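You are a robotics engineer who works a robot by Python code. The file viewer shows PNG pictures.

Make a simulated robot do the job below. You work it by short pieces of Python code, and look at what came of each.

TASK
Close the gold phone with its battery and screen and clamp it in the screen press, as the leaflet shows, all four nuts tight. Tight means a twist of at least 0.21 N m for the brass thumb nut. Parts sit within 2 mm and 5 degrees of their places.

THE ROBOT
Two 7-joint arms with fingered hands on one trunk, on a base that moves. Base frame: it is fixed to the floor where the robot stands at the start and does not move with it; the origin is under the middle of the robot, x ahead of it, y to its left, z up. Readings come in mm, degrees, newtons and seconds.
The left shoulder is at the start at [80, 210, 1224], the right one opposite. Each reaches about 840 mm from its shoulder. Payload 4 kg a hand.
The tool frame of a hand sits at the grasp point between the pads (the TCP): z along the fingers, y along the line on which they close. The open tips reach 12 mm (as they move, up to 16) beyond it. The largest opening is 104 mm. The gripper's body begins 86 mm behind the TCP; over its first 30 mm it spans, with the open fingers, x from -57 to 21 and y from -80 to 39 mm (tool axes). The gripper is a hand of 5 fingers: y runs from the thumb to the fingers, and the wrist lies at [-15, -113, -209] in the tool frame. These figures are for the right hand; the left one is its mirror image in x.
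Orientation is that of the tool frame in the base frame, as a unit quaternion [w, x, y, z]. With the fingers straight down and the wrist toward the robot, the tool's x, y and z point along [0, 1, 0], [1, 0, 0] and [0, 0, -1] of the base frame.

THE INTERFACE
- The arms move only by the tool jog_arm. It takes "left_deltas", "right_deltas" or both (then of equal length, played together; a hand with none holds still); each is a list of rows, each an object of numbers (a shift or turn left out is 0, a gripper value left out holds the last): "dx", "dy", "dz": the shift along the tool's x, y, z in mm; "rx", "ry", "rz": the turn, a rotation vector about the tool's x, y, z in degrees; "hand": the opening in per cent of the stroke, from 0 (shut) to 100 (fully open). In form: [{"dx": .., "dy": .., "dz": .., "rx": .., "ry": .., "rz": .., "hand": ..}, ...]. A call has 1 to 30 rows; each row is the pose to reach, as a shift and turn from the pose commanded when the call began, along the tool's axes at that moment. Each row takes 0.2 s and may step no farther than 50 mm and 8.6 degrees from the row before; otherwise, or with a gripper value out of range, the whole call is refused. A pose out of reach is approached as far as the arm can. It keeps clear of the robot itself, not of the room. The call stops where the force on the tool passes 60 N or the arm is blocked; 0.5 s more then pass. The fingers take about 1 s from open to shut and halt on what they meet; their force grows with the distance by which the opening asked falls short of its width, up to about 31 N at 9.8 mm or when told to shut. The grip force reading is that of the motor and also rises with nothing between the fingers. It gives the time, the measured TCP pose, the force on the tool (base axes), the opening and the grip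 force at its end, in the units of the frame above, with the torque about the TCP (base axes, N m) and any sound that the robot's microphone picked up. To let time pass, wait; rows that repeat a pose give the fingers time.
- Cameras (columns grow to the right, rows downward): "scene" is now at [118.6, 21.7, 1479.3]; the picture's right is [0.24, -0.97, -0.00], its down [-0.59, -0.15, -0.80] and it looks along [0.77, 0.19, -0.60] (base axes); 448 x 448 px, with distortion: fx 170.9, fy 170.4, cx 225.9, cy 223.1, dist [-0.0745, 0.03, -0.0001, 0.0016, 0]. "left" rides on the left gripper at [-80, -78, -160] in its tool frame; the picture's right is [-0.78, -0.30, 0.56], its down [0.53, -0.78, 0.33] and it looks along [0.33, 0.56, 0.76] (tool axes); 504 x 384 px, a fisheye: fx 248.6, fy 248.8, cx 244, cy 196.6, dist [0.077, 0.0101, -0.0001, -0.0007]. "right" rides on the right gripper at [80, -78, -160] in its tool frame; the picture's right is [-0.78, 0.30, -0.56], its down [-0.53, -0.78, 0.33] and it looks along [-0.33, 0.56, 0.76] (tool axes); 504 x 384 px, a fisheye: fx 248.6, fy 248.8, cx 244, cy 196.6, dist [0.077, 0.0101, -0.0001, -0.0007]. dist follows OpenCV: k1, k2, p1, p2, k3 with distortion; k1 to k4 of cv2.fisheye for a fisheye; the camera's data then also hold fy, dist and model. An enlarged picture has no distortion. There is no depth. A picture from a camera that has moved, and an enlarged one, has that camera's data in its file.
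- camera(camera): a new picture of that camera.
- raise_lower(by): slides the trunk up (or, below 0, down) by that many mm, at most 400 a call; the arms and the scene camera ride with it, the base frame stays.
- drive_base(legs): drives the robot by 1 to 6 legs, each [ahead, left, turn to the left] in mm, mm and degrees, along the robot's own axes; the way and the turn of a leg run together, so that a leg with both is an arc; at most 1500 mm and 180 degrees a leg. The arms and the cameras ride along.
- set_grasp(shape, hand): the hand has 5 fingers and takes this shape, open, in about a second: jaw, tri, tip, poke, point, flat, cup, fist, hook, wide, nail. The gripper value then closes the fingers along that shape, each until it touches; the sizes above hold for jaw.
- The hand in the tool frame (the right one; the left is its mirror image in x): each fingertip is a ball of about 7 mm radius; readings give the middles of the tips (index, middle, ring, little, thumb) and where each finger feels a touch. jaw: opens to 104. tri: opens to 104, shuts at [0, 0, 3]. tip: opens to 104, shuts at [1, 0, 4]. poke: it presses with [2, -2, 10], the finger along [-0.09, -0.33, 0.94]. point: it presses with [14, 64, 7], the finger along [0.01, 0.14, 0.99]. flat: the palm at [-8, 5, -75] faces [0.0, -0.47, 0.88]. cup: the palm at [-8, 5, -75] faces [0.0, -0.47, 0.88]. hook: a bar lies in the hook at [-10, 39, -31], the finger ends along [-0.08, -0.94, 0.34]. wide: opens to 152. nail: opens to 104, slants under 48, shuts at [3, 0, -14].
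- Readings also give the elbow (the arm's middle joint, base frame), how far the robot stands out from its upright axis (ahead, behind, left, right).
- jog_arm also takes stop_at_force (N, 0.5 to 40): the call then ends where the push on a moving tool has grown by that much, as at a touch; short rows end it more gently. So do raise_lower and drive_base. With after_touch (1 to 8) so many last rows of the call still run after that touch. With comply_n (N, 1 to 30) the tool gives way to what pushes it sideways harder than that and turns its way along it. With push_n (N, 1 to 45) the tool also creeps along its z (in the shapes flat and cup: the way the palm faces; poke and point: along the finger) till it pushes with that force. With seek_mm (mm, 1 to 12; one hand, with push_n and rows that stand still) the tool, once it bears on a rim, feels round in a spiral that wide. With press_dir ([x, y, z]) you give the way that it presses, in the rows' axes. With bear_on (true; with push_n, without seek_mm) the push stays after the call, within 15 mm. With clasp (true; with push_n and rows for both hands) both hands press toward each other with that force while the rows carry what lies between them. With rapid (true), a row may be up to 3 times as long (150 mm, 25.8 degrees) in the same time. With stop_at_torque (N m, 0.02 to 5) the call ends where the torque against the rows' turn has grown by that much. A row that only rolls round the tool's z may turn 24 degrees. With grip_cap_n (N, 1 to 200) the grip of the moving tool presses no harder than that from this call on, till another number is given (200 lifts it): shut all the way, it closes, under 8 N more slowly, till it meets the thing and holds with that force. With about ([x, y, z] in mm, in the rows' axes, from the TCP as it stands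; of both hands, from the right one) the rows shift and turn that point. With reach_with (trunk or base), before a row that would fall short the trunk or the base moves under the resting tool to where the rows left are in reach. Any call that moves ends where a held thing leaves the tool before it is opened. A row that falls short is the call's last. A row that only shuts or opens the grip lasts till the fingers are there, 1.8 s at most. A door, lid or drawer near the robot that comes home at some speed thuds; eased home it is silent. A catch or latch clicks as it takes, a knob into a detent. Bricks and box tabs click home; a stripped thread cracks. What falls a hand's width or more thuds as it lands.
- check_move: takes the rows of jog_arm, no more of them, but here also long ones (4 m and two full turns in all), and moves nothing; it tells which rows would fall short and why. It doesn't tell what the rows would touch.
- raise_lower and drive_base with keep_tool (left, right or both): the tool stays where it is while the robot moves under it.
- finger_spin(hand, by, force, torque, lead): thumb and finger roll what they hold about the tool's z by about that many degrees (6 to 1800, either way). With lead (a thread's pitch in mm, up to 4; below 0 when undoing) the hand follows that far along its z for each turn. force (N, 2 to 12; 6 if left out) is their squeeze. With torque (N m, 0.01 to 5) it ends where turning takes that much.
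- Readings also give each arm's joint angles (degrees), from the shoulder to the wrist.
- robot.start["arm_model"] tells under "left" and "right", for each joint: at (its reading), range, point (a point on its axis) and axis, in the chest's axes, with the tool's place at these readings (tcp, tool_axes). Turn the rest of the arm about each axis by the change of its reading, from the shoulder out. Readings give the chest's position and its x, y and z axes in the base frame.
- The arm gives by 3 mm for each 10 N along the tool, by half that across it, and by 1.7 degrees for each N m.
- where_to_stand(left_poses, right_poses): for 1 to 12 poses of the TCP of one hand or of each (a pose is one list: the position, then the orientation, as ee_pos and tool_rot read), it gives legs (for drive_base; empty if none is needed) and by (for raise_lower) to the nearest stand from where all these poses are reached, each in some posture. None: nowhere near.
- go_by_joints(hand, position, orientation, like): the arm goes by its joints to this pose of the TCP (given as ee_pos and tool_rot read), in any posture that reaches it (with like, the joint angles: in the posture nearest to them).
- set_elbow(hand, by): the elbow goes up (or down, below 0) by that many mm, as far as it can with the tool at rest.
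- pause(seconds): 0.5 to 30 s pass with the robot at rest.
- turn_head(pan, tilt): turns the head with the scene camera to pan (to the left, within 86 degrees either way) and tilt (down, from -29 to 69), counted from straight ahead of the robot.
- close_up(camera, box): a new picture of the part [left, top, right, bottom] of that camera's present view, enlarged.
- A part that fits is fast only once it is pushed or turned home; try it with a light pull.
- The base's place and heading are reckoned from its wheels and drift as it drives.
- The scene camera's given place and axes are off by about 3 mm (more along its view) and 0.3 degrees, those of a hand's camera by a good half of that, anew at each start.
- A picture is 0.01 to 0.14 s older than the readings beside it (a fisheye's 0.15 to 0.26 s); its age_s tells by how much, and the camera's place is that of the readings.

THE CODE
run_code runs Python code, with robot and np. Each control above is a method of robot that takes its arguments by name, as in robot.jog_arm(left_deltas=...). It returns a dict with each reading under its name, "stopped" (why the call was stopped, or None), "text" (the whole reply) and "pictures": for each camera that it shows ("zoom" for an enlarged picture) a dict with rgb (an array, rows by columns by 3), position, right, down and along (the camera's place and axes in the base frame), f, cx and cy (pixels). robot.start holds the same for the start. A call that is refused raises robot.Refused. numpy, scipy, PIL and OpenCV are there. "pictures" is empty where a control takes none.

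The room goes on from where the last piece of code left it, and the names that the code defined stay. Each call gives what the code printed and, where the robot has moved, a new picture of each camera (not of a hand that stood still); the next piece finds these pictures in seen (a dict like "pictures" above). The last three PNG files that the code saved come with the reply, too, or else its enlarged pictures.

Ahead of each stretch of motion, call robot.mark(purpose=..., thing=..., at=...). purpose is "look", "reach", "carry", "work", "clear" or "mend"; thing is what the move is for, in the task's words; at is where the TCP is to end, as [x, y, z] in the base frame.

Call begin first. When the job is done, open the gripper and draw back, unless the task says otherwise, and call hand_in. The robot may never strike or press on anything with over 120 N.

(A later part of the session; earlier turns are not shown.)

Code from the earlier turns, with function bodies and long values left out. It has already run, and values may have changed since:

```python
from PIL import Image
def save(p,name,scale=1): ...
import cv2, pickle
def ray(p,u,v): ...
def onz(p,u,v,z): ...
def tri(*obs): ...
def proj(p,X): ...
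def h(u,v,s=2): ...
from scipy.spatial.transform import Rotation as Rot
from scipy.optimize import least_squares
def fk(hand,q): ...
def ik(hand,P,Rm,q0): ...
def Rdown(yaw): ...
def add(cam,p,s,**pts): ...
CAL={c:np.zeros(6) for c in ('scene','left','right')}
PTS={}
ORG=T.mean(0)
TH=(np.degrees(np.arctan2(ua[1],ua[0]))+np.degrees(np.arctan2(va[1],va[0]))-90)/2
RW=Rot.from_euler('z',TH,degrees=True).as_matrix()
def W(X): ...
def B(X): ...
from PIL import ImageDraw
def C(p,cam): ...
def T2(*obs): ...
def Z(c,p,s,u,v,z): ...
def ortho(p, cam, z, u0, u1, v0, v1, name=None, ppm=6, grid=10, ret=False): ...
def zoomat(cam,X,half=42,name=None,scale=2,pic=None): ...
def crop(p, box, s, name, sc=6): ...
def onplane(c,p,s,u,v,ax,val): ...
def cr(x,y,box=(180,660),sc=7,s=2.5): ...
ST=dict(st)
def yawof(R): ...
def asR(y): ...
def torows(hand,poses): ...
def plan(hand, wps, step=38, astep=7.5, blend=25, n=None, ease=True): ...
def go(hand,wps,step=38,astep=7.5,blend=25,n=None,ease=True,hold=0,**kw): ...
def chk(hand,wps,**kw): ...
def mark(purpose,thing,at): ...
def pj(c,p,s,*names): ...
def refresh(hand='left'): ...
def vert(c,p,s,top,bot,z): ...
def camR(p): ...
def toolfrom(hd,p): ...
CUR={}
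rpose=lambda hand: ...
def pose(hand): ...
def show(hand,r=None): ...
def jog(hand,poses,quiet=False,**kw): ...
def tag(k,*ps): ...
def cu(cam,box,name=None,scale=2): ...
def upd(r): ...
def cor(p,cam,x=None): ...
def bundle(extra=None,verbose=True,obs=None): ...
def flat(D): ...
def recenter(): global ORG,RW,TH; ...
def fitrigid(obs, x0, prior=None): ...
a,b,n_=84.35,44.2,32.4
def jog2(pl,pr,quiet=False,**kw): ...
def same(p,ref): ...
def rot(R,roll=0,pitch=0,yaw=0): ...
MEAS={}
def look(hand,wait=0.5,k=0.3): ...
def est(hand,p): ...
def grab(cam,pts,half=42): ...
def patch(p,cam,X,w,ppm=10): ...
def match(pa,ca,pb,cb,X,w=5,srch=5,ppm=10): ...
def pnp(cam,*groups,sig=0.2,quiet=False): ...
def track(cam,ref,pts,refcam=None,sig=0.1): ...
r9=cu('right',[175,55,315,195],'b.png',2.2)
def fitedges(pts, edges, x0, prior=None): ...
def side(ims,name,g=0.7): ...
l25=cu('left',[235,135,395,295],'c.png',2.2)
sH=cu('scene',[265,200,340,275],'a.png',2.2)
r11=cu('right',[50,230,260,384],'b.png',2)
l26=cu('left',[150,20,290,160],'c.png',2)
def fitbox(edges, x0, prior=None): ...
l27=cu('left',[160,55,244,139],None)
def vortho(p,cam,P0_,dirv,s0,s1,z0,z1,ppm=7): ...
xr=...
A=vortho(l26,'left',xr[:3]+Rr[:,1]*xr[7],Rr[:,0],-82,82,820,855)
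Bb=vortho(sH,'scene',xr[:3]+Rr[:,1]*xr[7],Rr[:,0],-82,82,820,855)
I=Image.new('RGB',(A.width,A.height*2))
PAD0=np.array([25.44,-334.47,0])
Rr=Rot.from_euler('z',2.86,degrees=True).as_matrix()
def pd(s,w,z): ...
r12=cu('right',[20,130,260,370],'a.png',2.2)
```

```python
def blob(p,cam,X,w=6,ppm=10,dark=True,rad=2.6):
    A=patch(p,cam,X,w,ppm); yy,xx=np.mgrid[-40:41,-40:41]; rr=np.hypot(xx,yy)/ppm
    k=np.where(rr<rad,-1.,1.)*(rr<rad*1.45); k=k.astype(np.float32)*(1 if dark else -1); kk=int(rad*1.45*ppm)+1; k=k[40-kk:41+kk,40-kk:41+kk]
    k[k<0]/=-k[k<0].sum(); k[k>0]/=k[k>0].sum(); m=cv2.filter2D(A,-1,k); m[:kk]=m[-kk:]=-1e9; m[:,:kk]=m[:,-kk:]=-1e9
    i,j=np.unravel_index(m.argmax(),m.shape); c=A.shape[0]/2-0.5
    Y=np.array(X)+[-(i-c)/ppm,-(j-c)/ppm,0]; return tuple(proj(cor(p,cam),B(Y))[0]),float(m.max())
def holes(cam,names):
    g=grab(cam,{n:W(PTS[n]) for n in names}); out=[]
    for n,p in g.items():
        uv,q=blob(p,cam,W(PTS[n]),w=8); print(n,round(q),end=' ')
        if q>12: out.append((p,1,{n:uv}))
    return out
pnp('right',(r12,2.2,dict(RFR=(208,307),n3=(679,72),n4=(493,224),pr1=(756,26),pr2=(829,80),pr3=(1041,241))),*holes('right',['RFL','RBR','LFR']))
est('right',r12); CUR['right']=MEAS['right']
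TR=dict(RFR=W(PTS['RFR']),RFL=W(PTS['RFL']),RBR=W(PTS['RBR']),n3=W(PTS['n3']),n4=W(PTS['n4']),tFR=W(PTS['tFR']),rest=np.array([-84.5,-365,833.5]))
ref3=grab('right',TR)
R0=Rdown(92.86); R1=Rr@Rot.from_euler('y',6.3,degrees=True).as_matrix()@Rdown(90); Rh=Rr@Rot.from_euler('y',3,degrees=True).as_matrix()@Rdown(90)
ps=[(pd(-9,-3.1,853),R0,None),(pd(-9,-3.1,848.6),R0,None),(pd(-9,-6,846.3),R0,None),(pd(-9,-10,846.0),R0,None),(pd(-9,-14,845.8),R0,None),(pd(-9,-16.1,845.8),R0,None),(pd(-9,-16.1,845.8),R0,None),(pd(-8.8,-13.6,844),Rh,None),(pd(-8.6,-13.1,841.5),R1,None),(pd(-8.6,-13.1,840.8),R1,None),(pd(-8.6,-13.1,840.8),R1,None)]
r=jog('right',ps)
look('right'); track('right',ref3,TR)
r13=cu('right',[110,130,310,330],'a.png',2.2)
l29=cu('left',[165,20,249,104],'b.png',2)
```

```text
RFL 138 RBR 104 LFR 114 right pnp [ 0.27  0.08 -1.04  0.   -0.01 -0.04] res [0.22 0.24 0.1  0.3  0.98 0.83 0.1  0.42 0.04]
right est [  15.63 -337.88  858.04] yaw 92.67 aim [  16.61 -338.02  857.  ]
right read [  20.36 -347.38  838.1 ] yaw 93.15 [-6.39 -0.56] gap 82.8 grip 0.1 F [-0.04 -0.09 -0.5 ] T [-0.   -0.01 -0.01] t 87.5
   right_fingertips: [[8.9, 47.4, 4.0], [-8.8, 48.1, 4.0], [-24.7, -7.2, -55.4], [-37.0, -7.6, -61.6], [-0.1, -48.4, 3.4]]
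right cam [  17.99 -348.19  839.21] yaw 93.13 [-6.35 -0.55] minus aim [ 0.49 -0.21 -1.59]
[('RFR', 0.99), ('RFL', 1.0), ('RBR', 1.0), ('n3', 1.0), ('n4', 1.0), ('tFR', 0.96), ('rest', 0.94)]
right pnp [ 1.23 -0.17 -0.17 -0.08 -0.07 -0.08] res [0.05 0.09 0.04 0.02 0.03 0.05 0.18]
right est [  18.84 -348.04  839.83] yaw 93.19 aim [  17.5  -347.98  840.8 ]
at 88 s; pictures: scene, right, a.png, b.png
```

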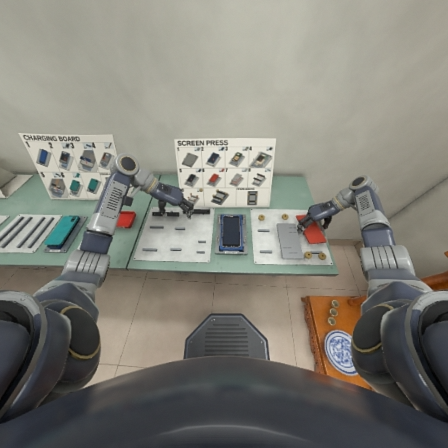

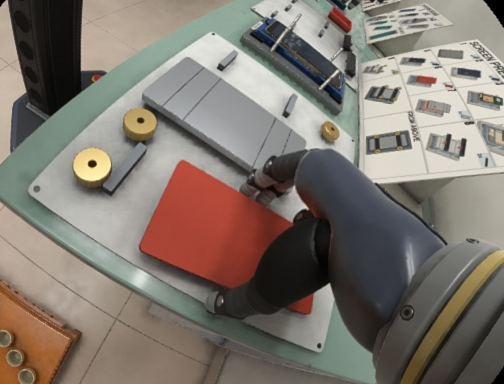

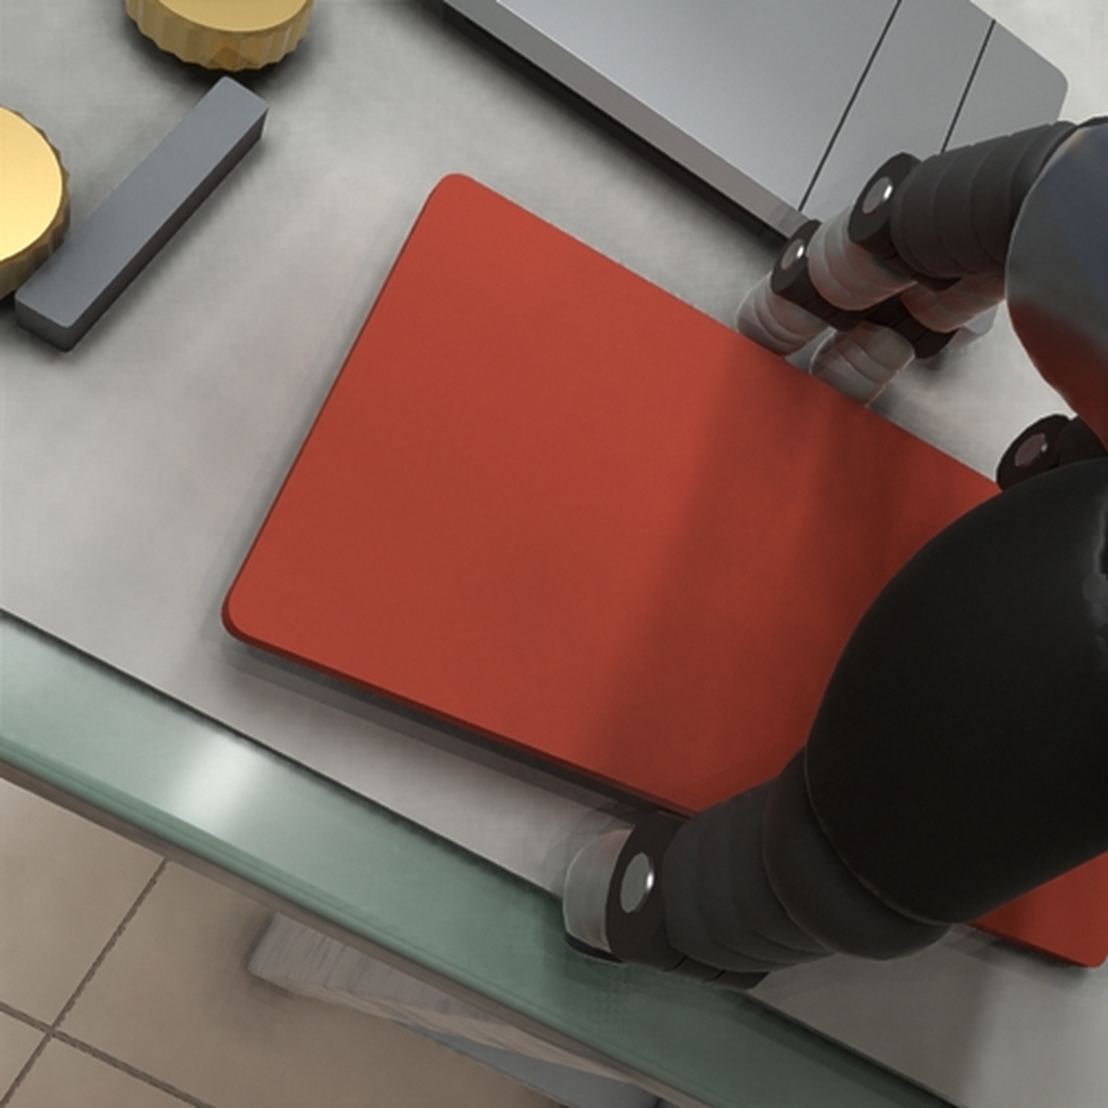

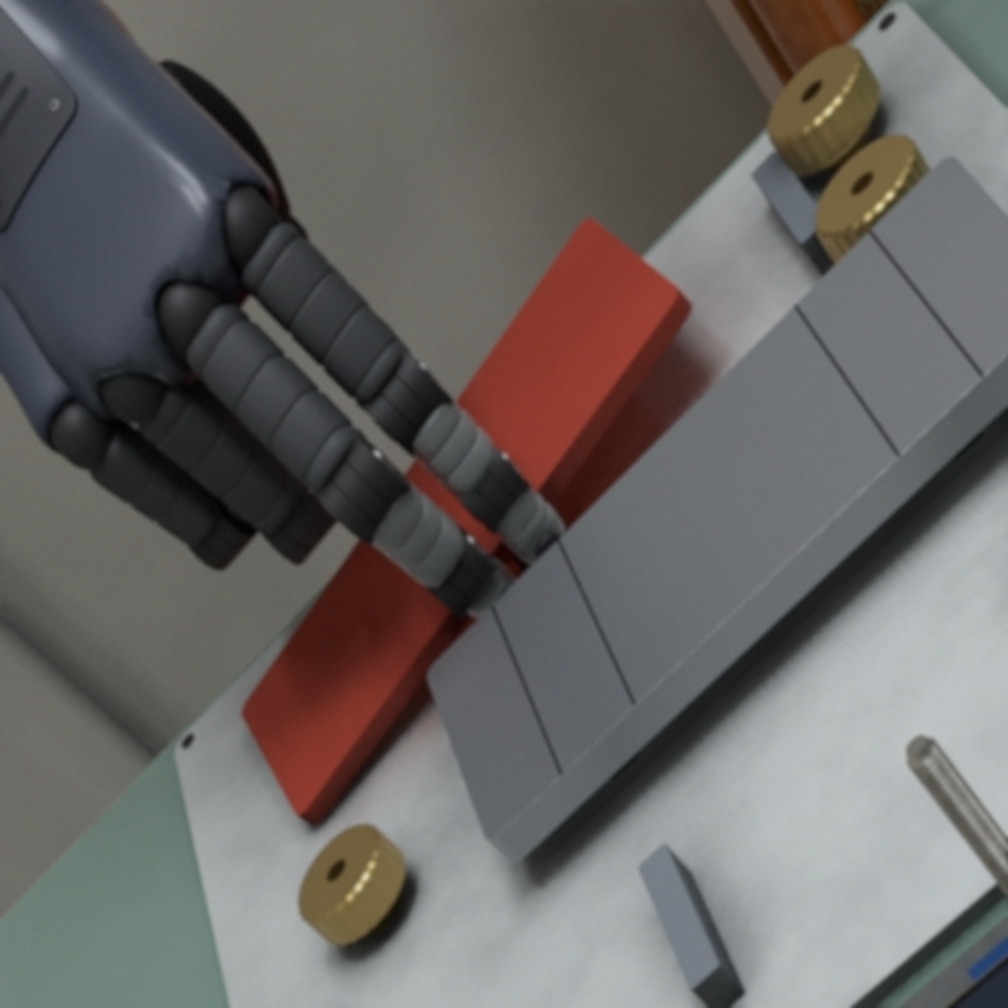

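```python
pnp('left',(l29,2,dict(RFR=(886,21),RBR=(188,741),n4=(812,90),n3=(861,183),n2=(336,870),tFR=(921,749),pr2=(797,305),pl2=(901,455),pl3=(635,704))))
xr=fitbox([('right',r13,2.2,[(500,195),(700,311),(950,456)],1,1),('right',r13,2.2,[(405,255),(320,420),(250,562)],0,-1),('right',r13,2.2,[(300,658),(480,728),(660,799),(1040,946)],1,-1),
('left',l29,2,[(560,258),(480,370),(335,578),(270,672)],1,-1),('left',l29,2,[(620,238),(665,275)],0,-1),('left',l29,2,[(258,738),(288,790)],0,1),('left',l29,2,[(650,333),(570,437),(400,670),(330,775)],1,1)],[25,-347,837.5,0,6.3,3,78,38],[50,50,50,.5,1,20,.2,.2])
def inpart(hand,x):
    P,R=MEAS[hand]; Rp=Rot.from_euler('xyz',x[3:6],degrees=True).as_matrix()
    for t in (ST[hand+'_fingertips'][i] for i in (0,1,4)): print(Rp.T@(P+R@np.array(t)-x[:3]))
inpart('right',xr)
```

```text
left pnp [-0.33 -0.08 -0.24  0.02  0.09  0.08] res [0.32 0.14 0.01 0.27 0.14 0.3  0.35 0.53 0.03]
box [  28.61 -344.44  838.06    1.55    5.66    7.89   77.62   37.79] res [-0.01  0.01  0.03  0.39  0.11  0.24  0.02 -0.02  0.06 -0.14 -0.32  0.02 -0.03 -0.17 -0.33  0.03 -0.01 -0.47 -0.42  0.45  0.82 -0.26]
[-15.33  45.67  -4.24]
[ 2.37 44.91 -4.45]
[-14.22 -50.51  -1.39]
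at 88 s; pictures: none, as the robot has not moved
```

```python
CUR['right']=MEAS['right']
Rp=Rot.from_euler('xyz',[1.1,5.9,7.9],degrees=True).as_matrix(); Pg=xr[:3]+Rp@np.array([-6.5,-1.5,1.8]); Rg=Rp@Rdown(90); print(Pg)
ps=plan('right',[(Pg,Rg,77)],n=2,ease=False)+[(Pg,Rg,g) for g in (76,73,70,66,62,62)]
r=jog('right',ps,grip_cap_n=10)
look('right'); track('right',ref3,TR); inpart('right',xr)
r13=cu('right',[110,130,310,330],'a.png',1.8)
```

```text
[  22.6  -346.82  840.49]
right read [  24.07 -347.18  838.9 ] yaw 97.59 [-6.07  0.42] gap 72.6 grip 10.4 F [ 0.29 -0.57 -0.3 ] T [ 0.05 -0.02  0.01] t 90.2
   right_mean force: [-0.24, -0.15, -0.15]
   right_fingertips: [[7.7, 42.3, 3.9], [-9.4, 43.0, 3.5], [-24.3, -6.0, -63.7], [-36.6, -7.0, -69.2], [0.7, -44.2, 2.9]]
   right_touch: [[8.4, 37.9, 4.0], [-9.0, 37.8, 3.7], -, -, [-0.2, -38.1, 2.7]]
right cam [  21.49 -347.16  839.46] yaw 97.40 [-6.1   0.46] minus aim [-1.11 -0.34 -1.03]
[('RFR', 0.99), ('RFL', 1.0), ('RBR', 1.0), ('n3', 0.99), ('n4', 1.0), ('tFR', 0.83), ('rest', 0.91)]
right pnp [ 0.88  0.26 -0.25  0.03  0.02 -0.13] res [0.01 0.27 0.03 0.07 0.02 0.62 0.21]
right est [  22.36 -347.03  840.05] yaw 97.51 aim [  22.6  -346.82  840.49]
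[-14.24  40.65  -2.68]
[ 2.86 41.27 -2.35]
[ -7.62 -45.88  -1.31]
at 90 s; pictures: scene, right, a.png
```

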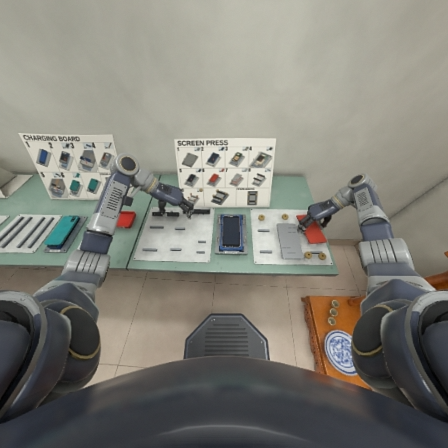

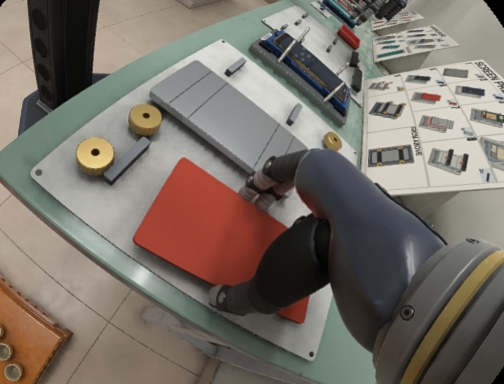

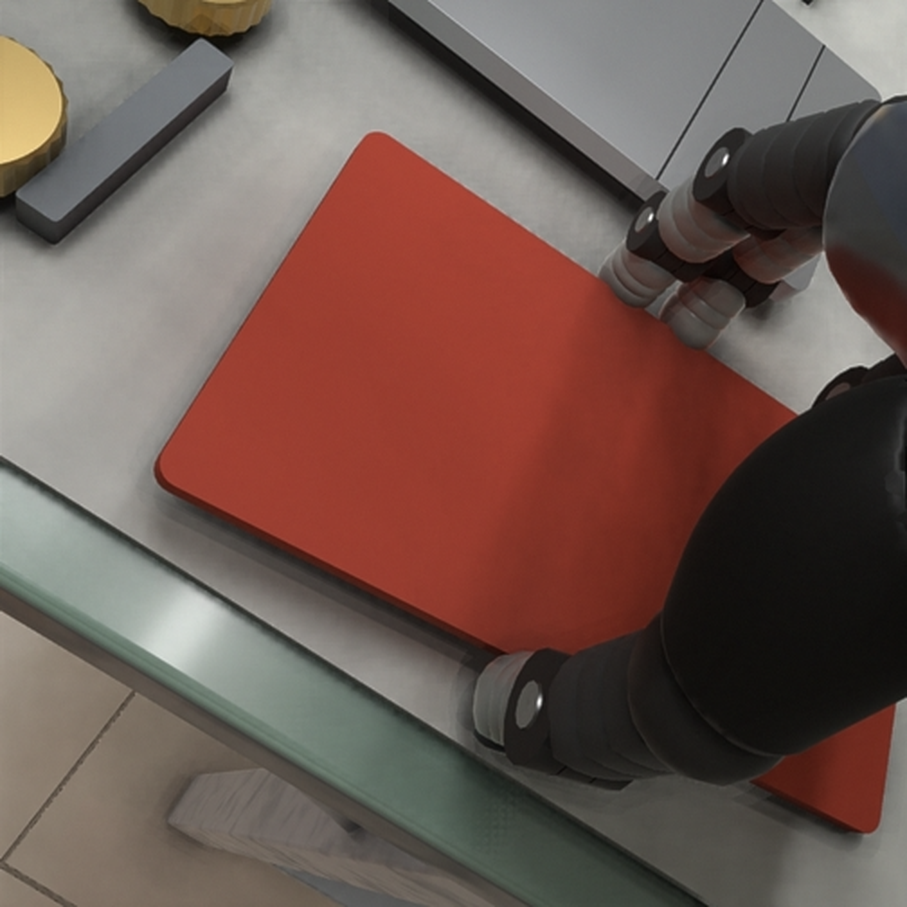

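```python
CUR['right']=MEAS['right']; p,R=pose('right')
mark('carry','red pad',[-6.5,0.6,858])
r=go('right',[(p+[0,0,24],R),([18,-325,900],rot(Rdown(96),0,2,0)),([-6.5,0.6,902],90),([-6.5,0.6,866],90)],blend=20,step=26,hold=1)
look('right')
r14=cu('right',[90,120,270,300],'a.png',2)
l30=cu('left',[185,60,325,200],'b.png',2)
```

```text
right read [ -7.55   4.4  866.5 ] yaw 90.28 [ 0.22 -0.05] gap 72.5 grip 9.9 F [-0.67 -0.03 -0.4 ] T [ 0.    0.01 -0.03] t 94.2
   right_fingertips: [[7.7, 42.3, 3.9], [-9.4, 43.0, 3.5], [-25.0, -4.5, -65.3], [-37.0, -4.8, -71.6], [0.7, -44.2, 2.9]]
   right_touch: [[8.5, 36.8, 3.6], [-8.8, 37.0, 3.2], -, -, [0.1, -38.7, 2.7]]
right cam [ -8.33   3.27 866.87] yaw 90.20 [ 0.23 -0.04] minus aim [-1.83  2.67  0.87]
at 94 s; pictures: scene, right, a.png, b.png
```

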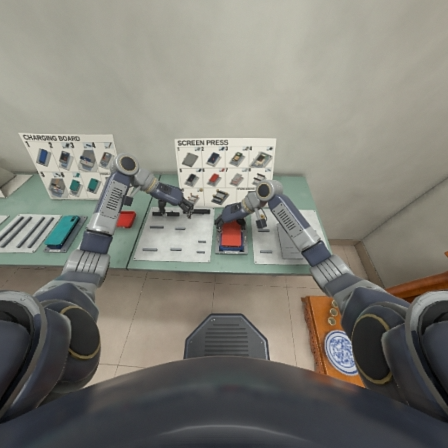

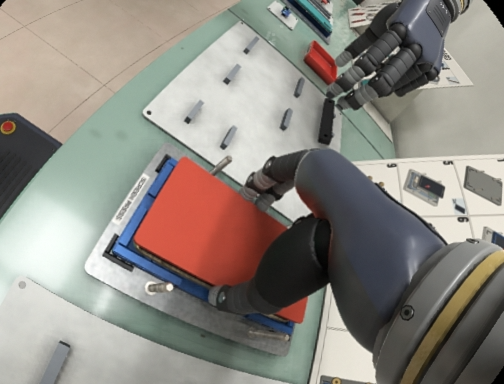

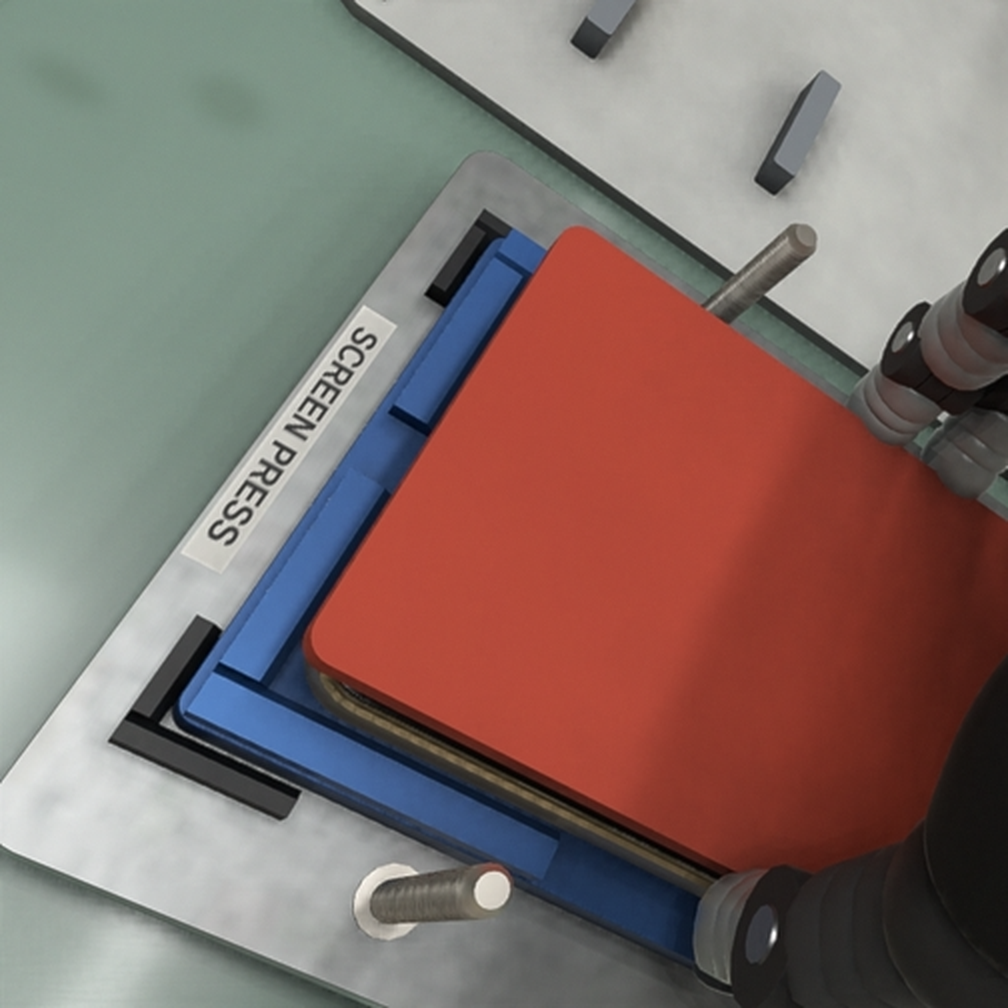

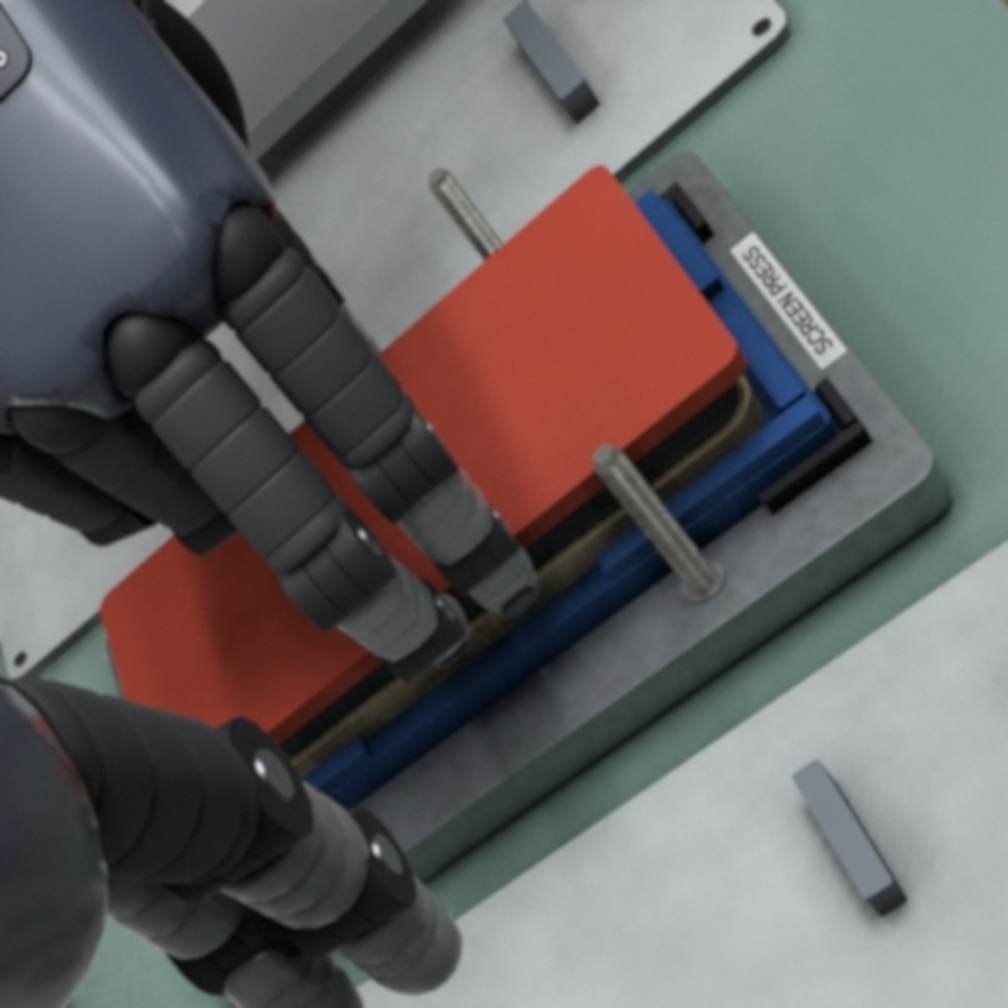

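```python
pnp('right',(r14,2,dict(tFL=(803,239),tFR=(491,889),bFR=(390,902),lab1=(219,573),lab2=(180,551),lab3=(396,325),lab4=(362,305),gFR=(107,741))),*holes('right',['RFL','LFR','LFL']))
pnp('left',(l30,2,dict(RFL=(761,26),RBL=(20,659),tFL=(607,457),tFR=(439,179),lab1=(730,250),lab2=(751,232),lab3=(824,369),lab4=(846,350))))
xr=fitbox([('right',r14,2,[(620,249),(720,316),(830,392)],1,1),('right',r14,2,[(545,256),(440,417),(335,588)],0,-1),('right',r14,2,[(360,683),(520,761),(690,846)],1,-1),
('left',l30,2,[(570,189),(480,270),(400,342),(150,559)],1,-1),('left',l30,2,[(630,196),(715,315)],0,-1),('left',l30,2,[(108,640),(122,684)],0,1),('left',l30,2,[(700,383),(560,496),(330,681)],1,1)],[0,1,865,0,0,0,77.8,37.9],[50,50,50,1,2,20,.2,.2])
est('right',r14)
xm=fitrigid([('right',r14,2,(513,228),(-a,b,0)),('right',r14,2,(185,712),(-a,-b,0)),('right',r14,2,(543,880),(-n_,-b,0)),('left',l30,2,(650,189),(-a,-b,0))],[0,0,847.3,0,0,0],[9,9,.3,.1,.1,9])
TS=dict(lab=np.array([-93.5,19,835.1]),lab2=np.array([-93.5,-19,835.1]),gFR=np.array([-88,-47,837.2]),LFR=W(PTS['LFR']),RFL=W(PTS['RFL']),tFL=W(PTS['tFL']),tFR=W(PTS['tFR']),LFL=W(PTS['LFL']))
ref4=grab('right',TS)
```

```text
RFL 33 LFR 135 LFL 92 right pnp [-0.39  0.32 -0.35  0.02 -0.05 -0.09] res [0.1  0.41 0.38 0.19 0.48 0.15 0.37 0.66 0.3  0.02 0.17]
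left pnp [-0.78 -0.85  0.32  0.04  0.01  0.05] res [0.18 0.13 0.21 0.2  0.16 0.18 0.12 0.23]
box [ -1.12   2.7  866.24   0.64   0.44   0.69  77.96  37.83] res [ 0.17 -0.09 -0.07  0.05 -0.41 -0.16  0.09 -0.07 -0.02  0.28 -0.06 -0.37 -0.   -0.24  0.58  0.27 -0.05  0.15  0.03 -0.08]
right est [ -8.7    2.72 866.75] yaw 90.30 aim [ -6.5   0.6 866. ]

pose [ -0.44   0.48 847.32   0.03   0.01   0.16] res [0.33 0.32 0.11 0.32]
at 94 s; pictures: 331_zoom.png, 332_zoom.png, 333_zoom.png
```

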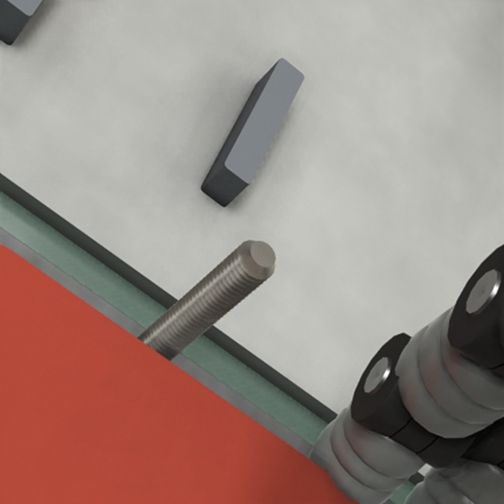

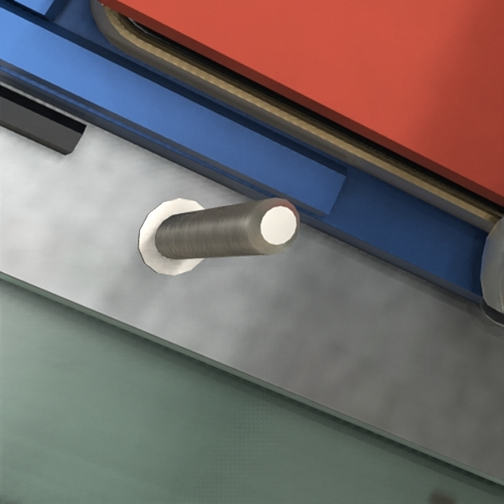

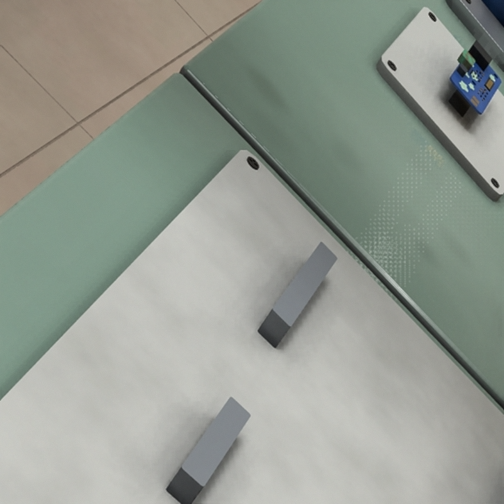

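```python
def blank(): Image.new('RGB',(8,8)).save('z.png')
E0=MEAS['right'][0].copy(); CUR['right']=MEAS['right']; p,R=pose('right')
r=go('right',[(p+[1.1,-2.1,-8.7],rot(R,-0.3,-0.3,-0.6))],n=4,hold=1)
look('right'); track('right',ref4,TS); d=MEAS['right'][0]-E0; print('pad now',xr[:3]+d)
if np.abs((xr[:3]+d)[:2]-[0,0.6]).max()<0.7:
    p,R=pose('right'); mark('clear','red pad',p+[0,0,25])
    r=jog('right',[(p,R,74),(p,R,82),(p+[0,0,2],R,84),(p+[0,0,10],R,84),(p+[0,0,20],R,84),(p+[0,0,25],R,84),(p+[0,0,25],R,84)])
    look('right'); track('right',ref4,TS)
r15=cu('right',[90,120,270,300],None); l31=cu('left',[185,60,325,200],None); same(l31,l30)
z=855.3
side([ortho(r15,'right',z,-90,90,-50,50,None,ppm=5,grid=5),ortho(l31,'left',z,-90,90,-50,50,None,ppm=5,grid=5)],'a.png',1)
```

```text
right read [ -5.84   0.89 857.6 ] yaw 89.69 [0.02 0.11] gap 72.8 grip 10.0 F [-0.42  0.3  -0.6 ] T [-0.    0.02  0.01] t 95.5
   right_fingertips: [[8.0, 42.6, 3.5], [-9.1, 42.4, 4.0], [-25.0, -4.5, -65.3], [-37.0, -4.8, -71.6], [0.7, -44.2, 2.9]]
   right_touch: [[9.0, 37.5, 4.2], [-8.7, 37.7, 2.6], -, -, [0.4, -37.8, 2.5]]
right cam [ -6.95  -0.09 859.48] yaw 89.68 [ 0.08 -0.1 ] minus aim [ 0.65 -0.7   1.43]
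[('lab', 1.0), ('lab2', 0.99), ('gFR', 1.0), ('LFR', 1.0), ('RFL', 1.0), ('tFL', 0.99), ('tFR', 0.98), ('LFL', 1.0)]
right pnp [-0.34  0.44  1.24  0.04  0.04 -0.06] res [0.01 0.03 0.06 0.04 0.06 0.09 0.05 0.02]
right est [ -6.49   0.33 858.32] yaw 89.73 aim [ -7.6    0.62 858.05]
pad now [  1.1    0.31 857.82]
at 96 s; pictures: scene, right, a.png
```

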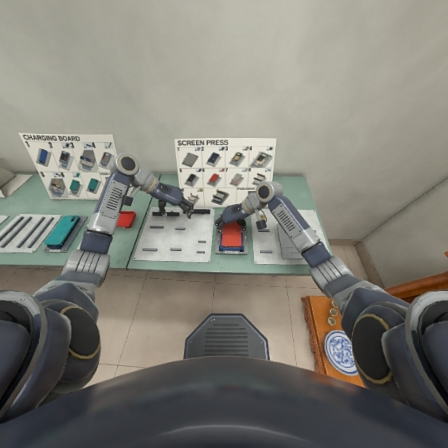

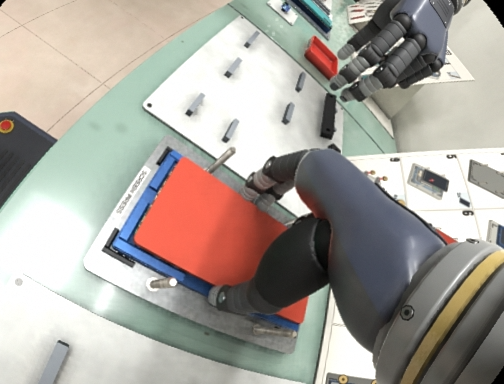

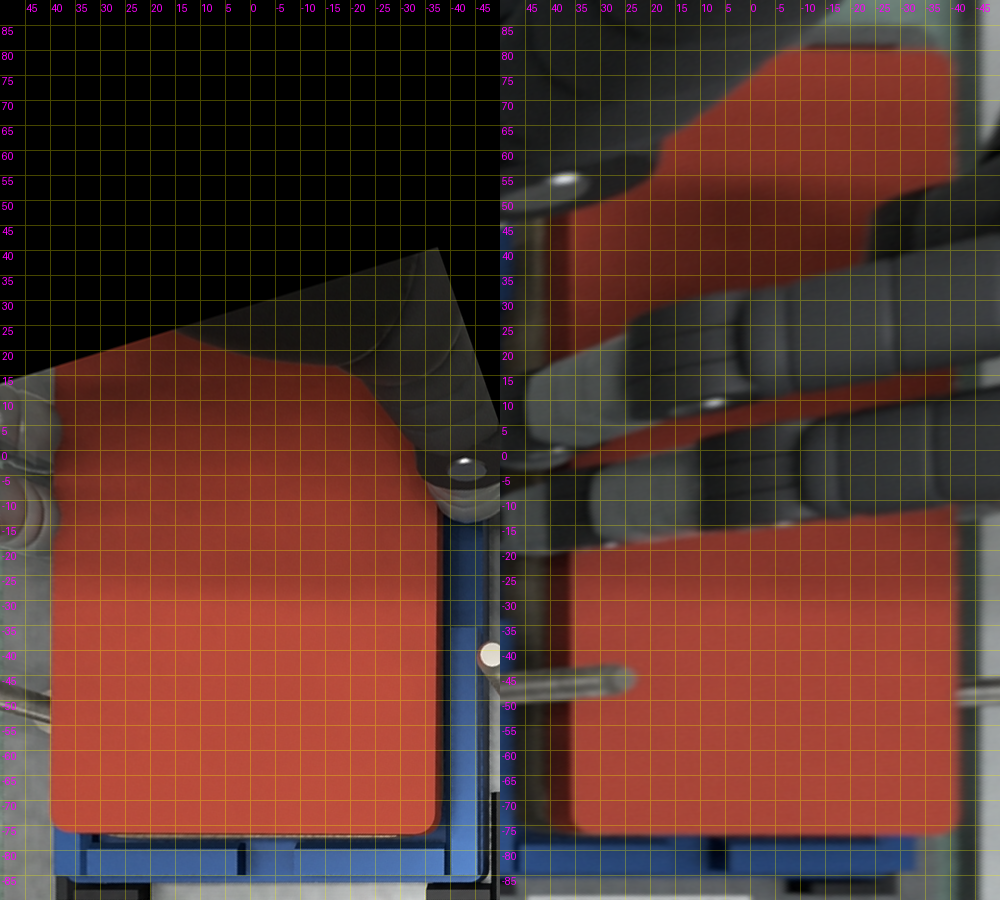

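```python
CUR['right']=MEAS['right']; p,R=pose('right'); p=p+[-0.8,0.2,-0.8]
mark('clear','red pad',p+[0,0,25])
r=jog('right',[(p,R,62),(p,R,62),(p,R,62),(p,R,74),(p,R,82),(p+[0,0,2],R,84),(p+[0,0,10],R,84),(p+[0,0,20],R,84),(p+[0,0,25],R,84),(p+[0,0,25],R,84)])
look('right'); track('right',ref4,TS)
r15=cu('right',[90,120,270,300],None); l31=cu('left',[185,60,325,200],None); same(l31,l30)
z=855.3
side([ortho(r15,'right',z,-90,90,-50,50,None,ppm=5,grid=5),ortho(l31,'left',z,-90,90,-50,50,None,ppm=5,grid=5)],'a.png',1)
sI=cu('scene',[255,195,330,270],None); same(sI,sH)
ortho(sI,'scene',842,-125,55,-295,-185,'b.png',ppm=4)
```

```text
right read [ -6.22   1.5  883.2 ] yaw 89.81 [0.14 0.09] gap 87.9 grip 0.1 F [ 0.3  -0.79 -1.2 ] T [ 0.01 -0.01  0.01] t 98.1
   right_fingertips: [[8.9, 50.8, 3.9], [-8.5, 49.7, 3.3], [-24.8, -7.0, -55.2], [-37.4, -7.9, -61.9], [-0.4, -51.2, 2.5]]
right cam [ -7.72   1.6  884.98] yaw 89.64 [0.16 0.04] minus aim [-0.43  1.07  2.46]
[('lab', 0.99), ('lab2', 1.0), ('gFR', 1.0), ('LFR', 1.0), ('RFL', 1.0), ('tFL', 0.98), ('tFR', 0.99), ('LFL', 0.0)]
right pnp [-0.97  2.2   0.59 -0.01 -0.02 -0.13] res [0.03 0.01 0.05 0.05 0.1  0.08 0.01]
right est [ -7.07  -0.12 883.26] yaw 89.74 aim [ -7.29   0.53 882.52]
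at 98 s; pictures: scene, right, a.png, b.png
```

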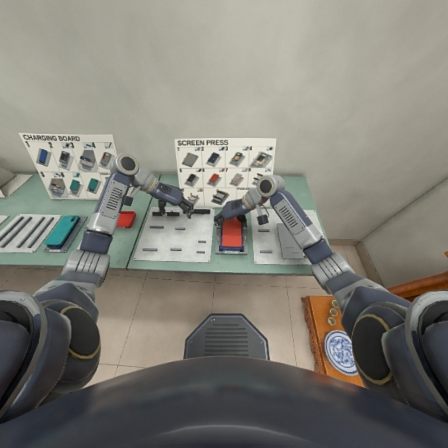

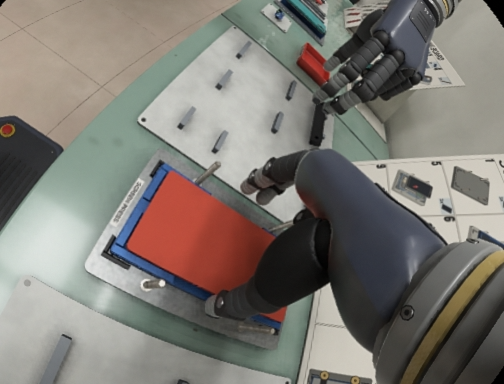

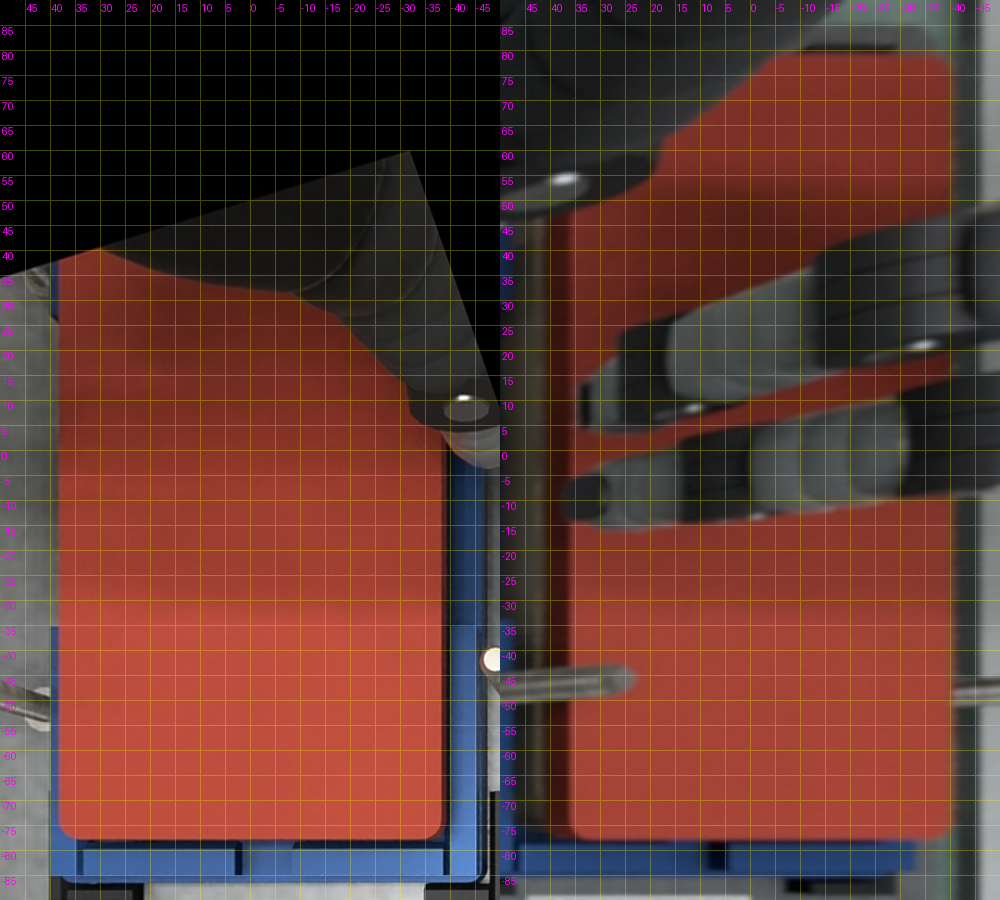

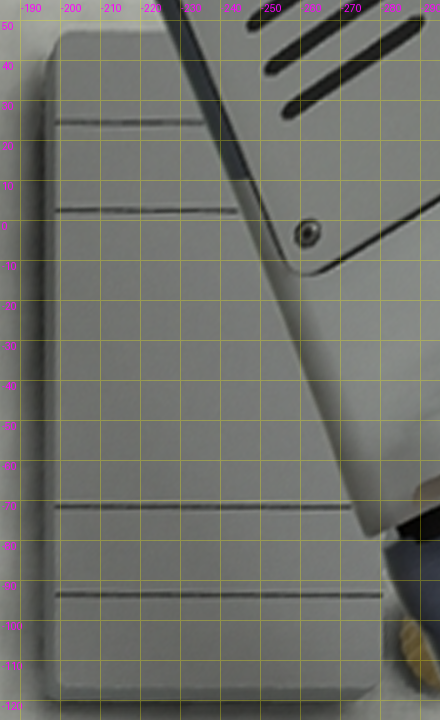

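```python
pl=np.array([W(PTS[k]) for k in ('pl1','pl2','pl3','pl4','pr1','pr2','pr3','pr4')]); PL0=pl.mean(0); print(PL0)
CUR['right']=MEAS['right']
mark('reach','grey plate',[PL0[0],PL0[1],842])
r=go('right',[([-7,-5,904],90,86),([PL0[0],PL0[1],900],90,90),([PL0[0],PL0[1],852],90,90)],blend=25,step=32,hold=1)
look('right')
r16=cu('right',[70,90,270,290],'a.png',2)
```

```text
[ -34.9  -238.72  841.91]
right read [ -36.19 -237.09  851.8 ] yaw 89.69 [ 0.31 -0.19] gap 93.1 grip 0.1 F [0.16 0.36 0.1 ] T [-0.02 -0.    0.  ] t 100.9
   right_fingertips: [[8.9, 53.8, 4.2], [-8.9, 53.7, 3.6], [-24.8, -7.0, -55.2], [-37.4, -7.9, -61.9], [0.0, -53.9, 3.5]]
right cam [ -37.2  -238.78  851.01] yaw 89.76 [ 0.23 -0.31] minus aim [-2.3  -0.05 -0.99]
at 101 s; pictures: scene, right, a.png
```

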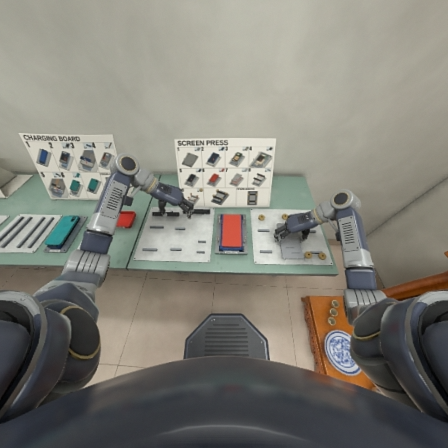

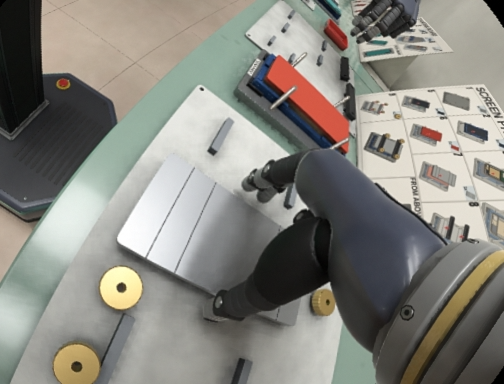

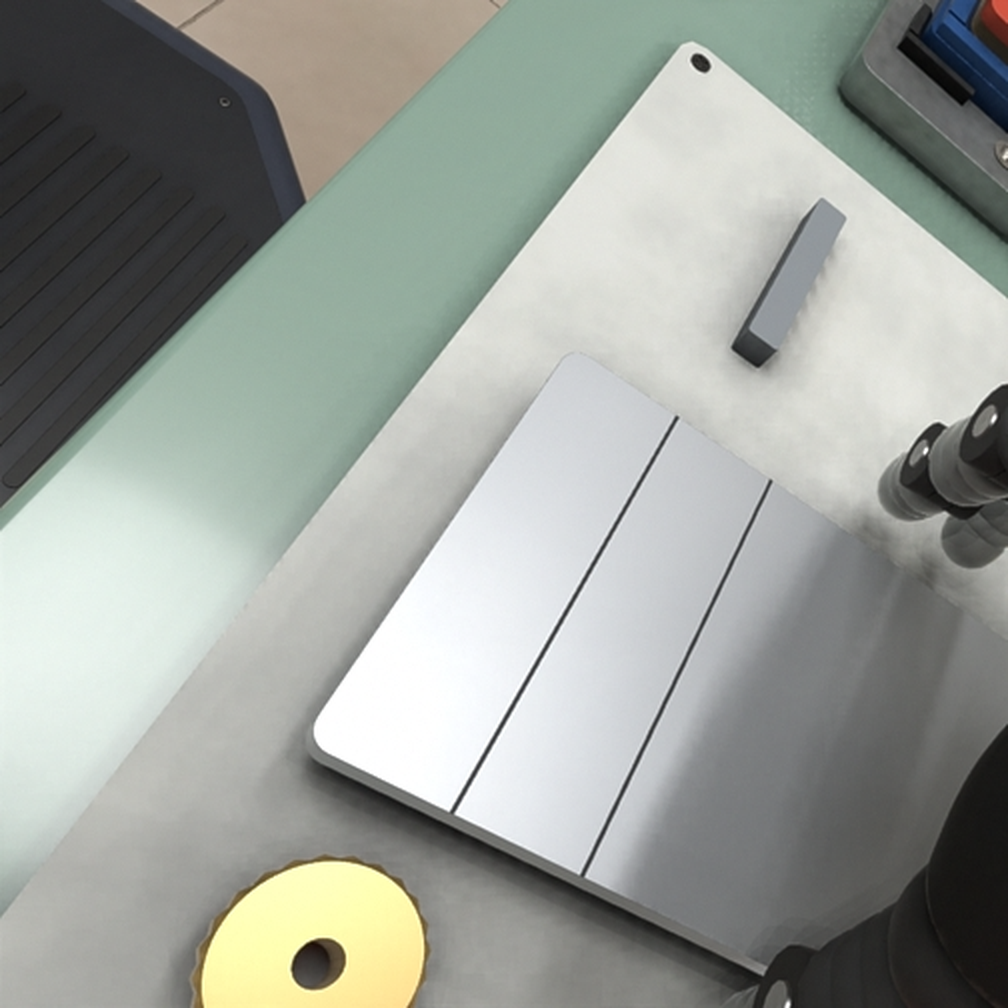

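```python
pnp('right',(r16,2,dict(RFL=(700,63),pl1=(677,417),pl2=(771,481),pr1=(452,812),pr2=(583,875),n3=(318,963))),*holes('right',['LFR','LFL']))
est('right',r16); CUR['right']=MEAS['right']
r=go('right',[([PL0[0],PL0[1],841.3],90,86)],n=3,hold=1)
p,R=pose('right')
r=jog('right',[(p,R,0)],grip_cap_n=18)
tz=[(t[2]-f[2]) for t,f in zip([ST['right_touch'][i] for i in (0,1,4)],[ST['right_fingertips'][i] for i in (0,1,4)])]; print(tz)
if 76<ST['right_finger_gap']<84 and max(tz)<0.8 and min(tz)>-2:
    mark('carry','grey plate',[0,0,864])
    r=go('right',[(p+[0,0,22],R),([-30,-220,902],90),([0,0,903],90),([0,0,872],90)],blend=20,step=26,hold=1)
    look('right')
    r17=cu('right',[80,110,270,300],'a.png',2)
    l32=cu('left',[185,60,325,200],'b.png',2)
else: blank()
```

```text
LFR 130 right pnp [ 0.38 -1.09 -0.18 -0.02  0.   -0.  ] res [0.17 0.29 0.21 0.31 0.67 0.24 0.1 ]
right est [ -37.52 -237.96  851.71] yaw 89.75 aim [ -34.9  -238.72  852.  ]
right read [ -31.43 -237.48  840.7 ] yaw 90.39 [-0.29  0.3 ] gap 90.2 grip 0.1 F [ 0.32 -0.26  0.2 ] T [ 0.01 -0.03 -0.01] t 101.8
   right_fingertips: [[9.2, 51.8, 4.6], [-9.2, 51.8, 3.5], [-24.8, -7.0, -55.2], [-37.4, -7.9, -61.9], [0.2, -52.7, 2.6]]
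right read [ -31.45 -238.02  840.3 ] yaw 90.28 [-0.29  0.3 ] gap 76.8 grip 18.4 F [-0.   -0.98 -0.3 ] T [ 0.02 -0.01 -0.01] t 102.9
   right_mean force: [-0.1, -0.09, 0.05]
   right_fingertips: [[9.4, 45.7, 3.9], [-9.0, 46.2, 4.6], [-25.2, -6.5, -57.0], [-36.1, -7.6, -64.0], [-0.2, -45.6, 3.2]]
   right_touch: [[8.6, 39.9, 3.9], [-9.6, 40.6, 4.1], -, -, [0.1, -41.3, 2.4]]
[0.0, -0.5, -0.8000000000000003]
right read [  2.92   2.32 873.4 ] yaw 90.28 [-0.11  0.02] gap 73.7 grip 17.5 F [-0.47 -0.56 -3.  ] T [-0.01  0.   -0.01] t 106.1
   right_fingertips: [[8.7, 46.0, 4.7], [-8.6, 46.2, 4.7], [-26.4, -4.2, -66.2], [-37.1, -6.4, -71.2], [0.8, -46.5, 3.1]]
   right_touch: [[9.0, 40.6, 3.0], [-8.1, 40.5, 4.0], -, -, [1.6, -41.1, 2.7]]
right cam [  0.28   0.89 872.57] yaw 90.28 [-0.08 -0.02] minus aim [0.28 0.89 0.57]
at 106 s; pictures: scene, right, a.png, b.png
```

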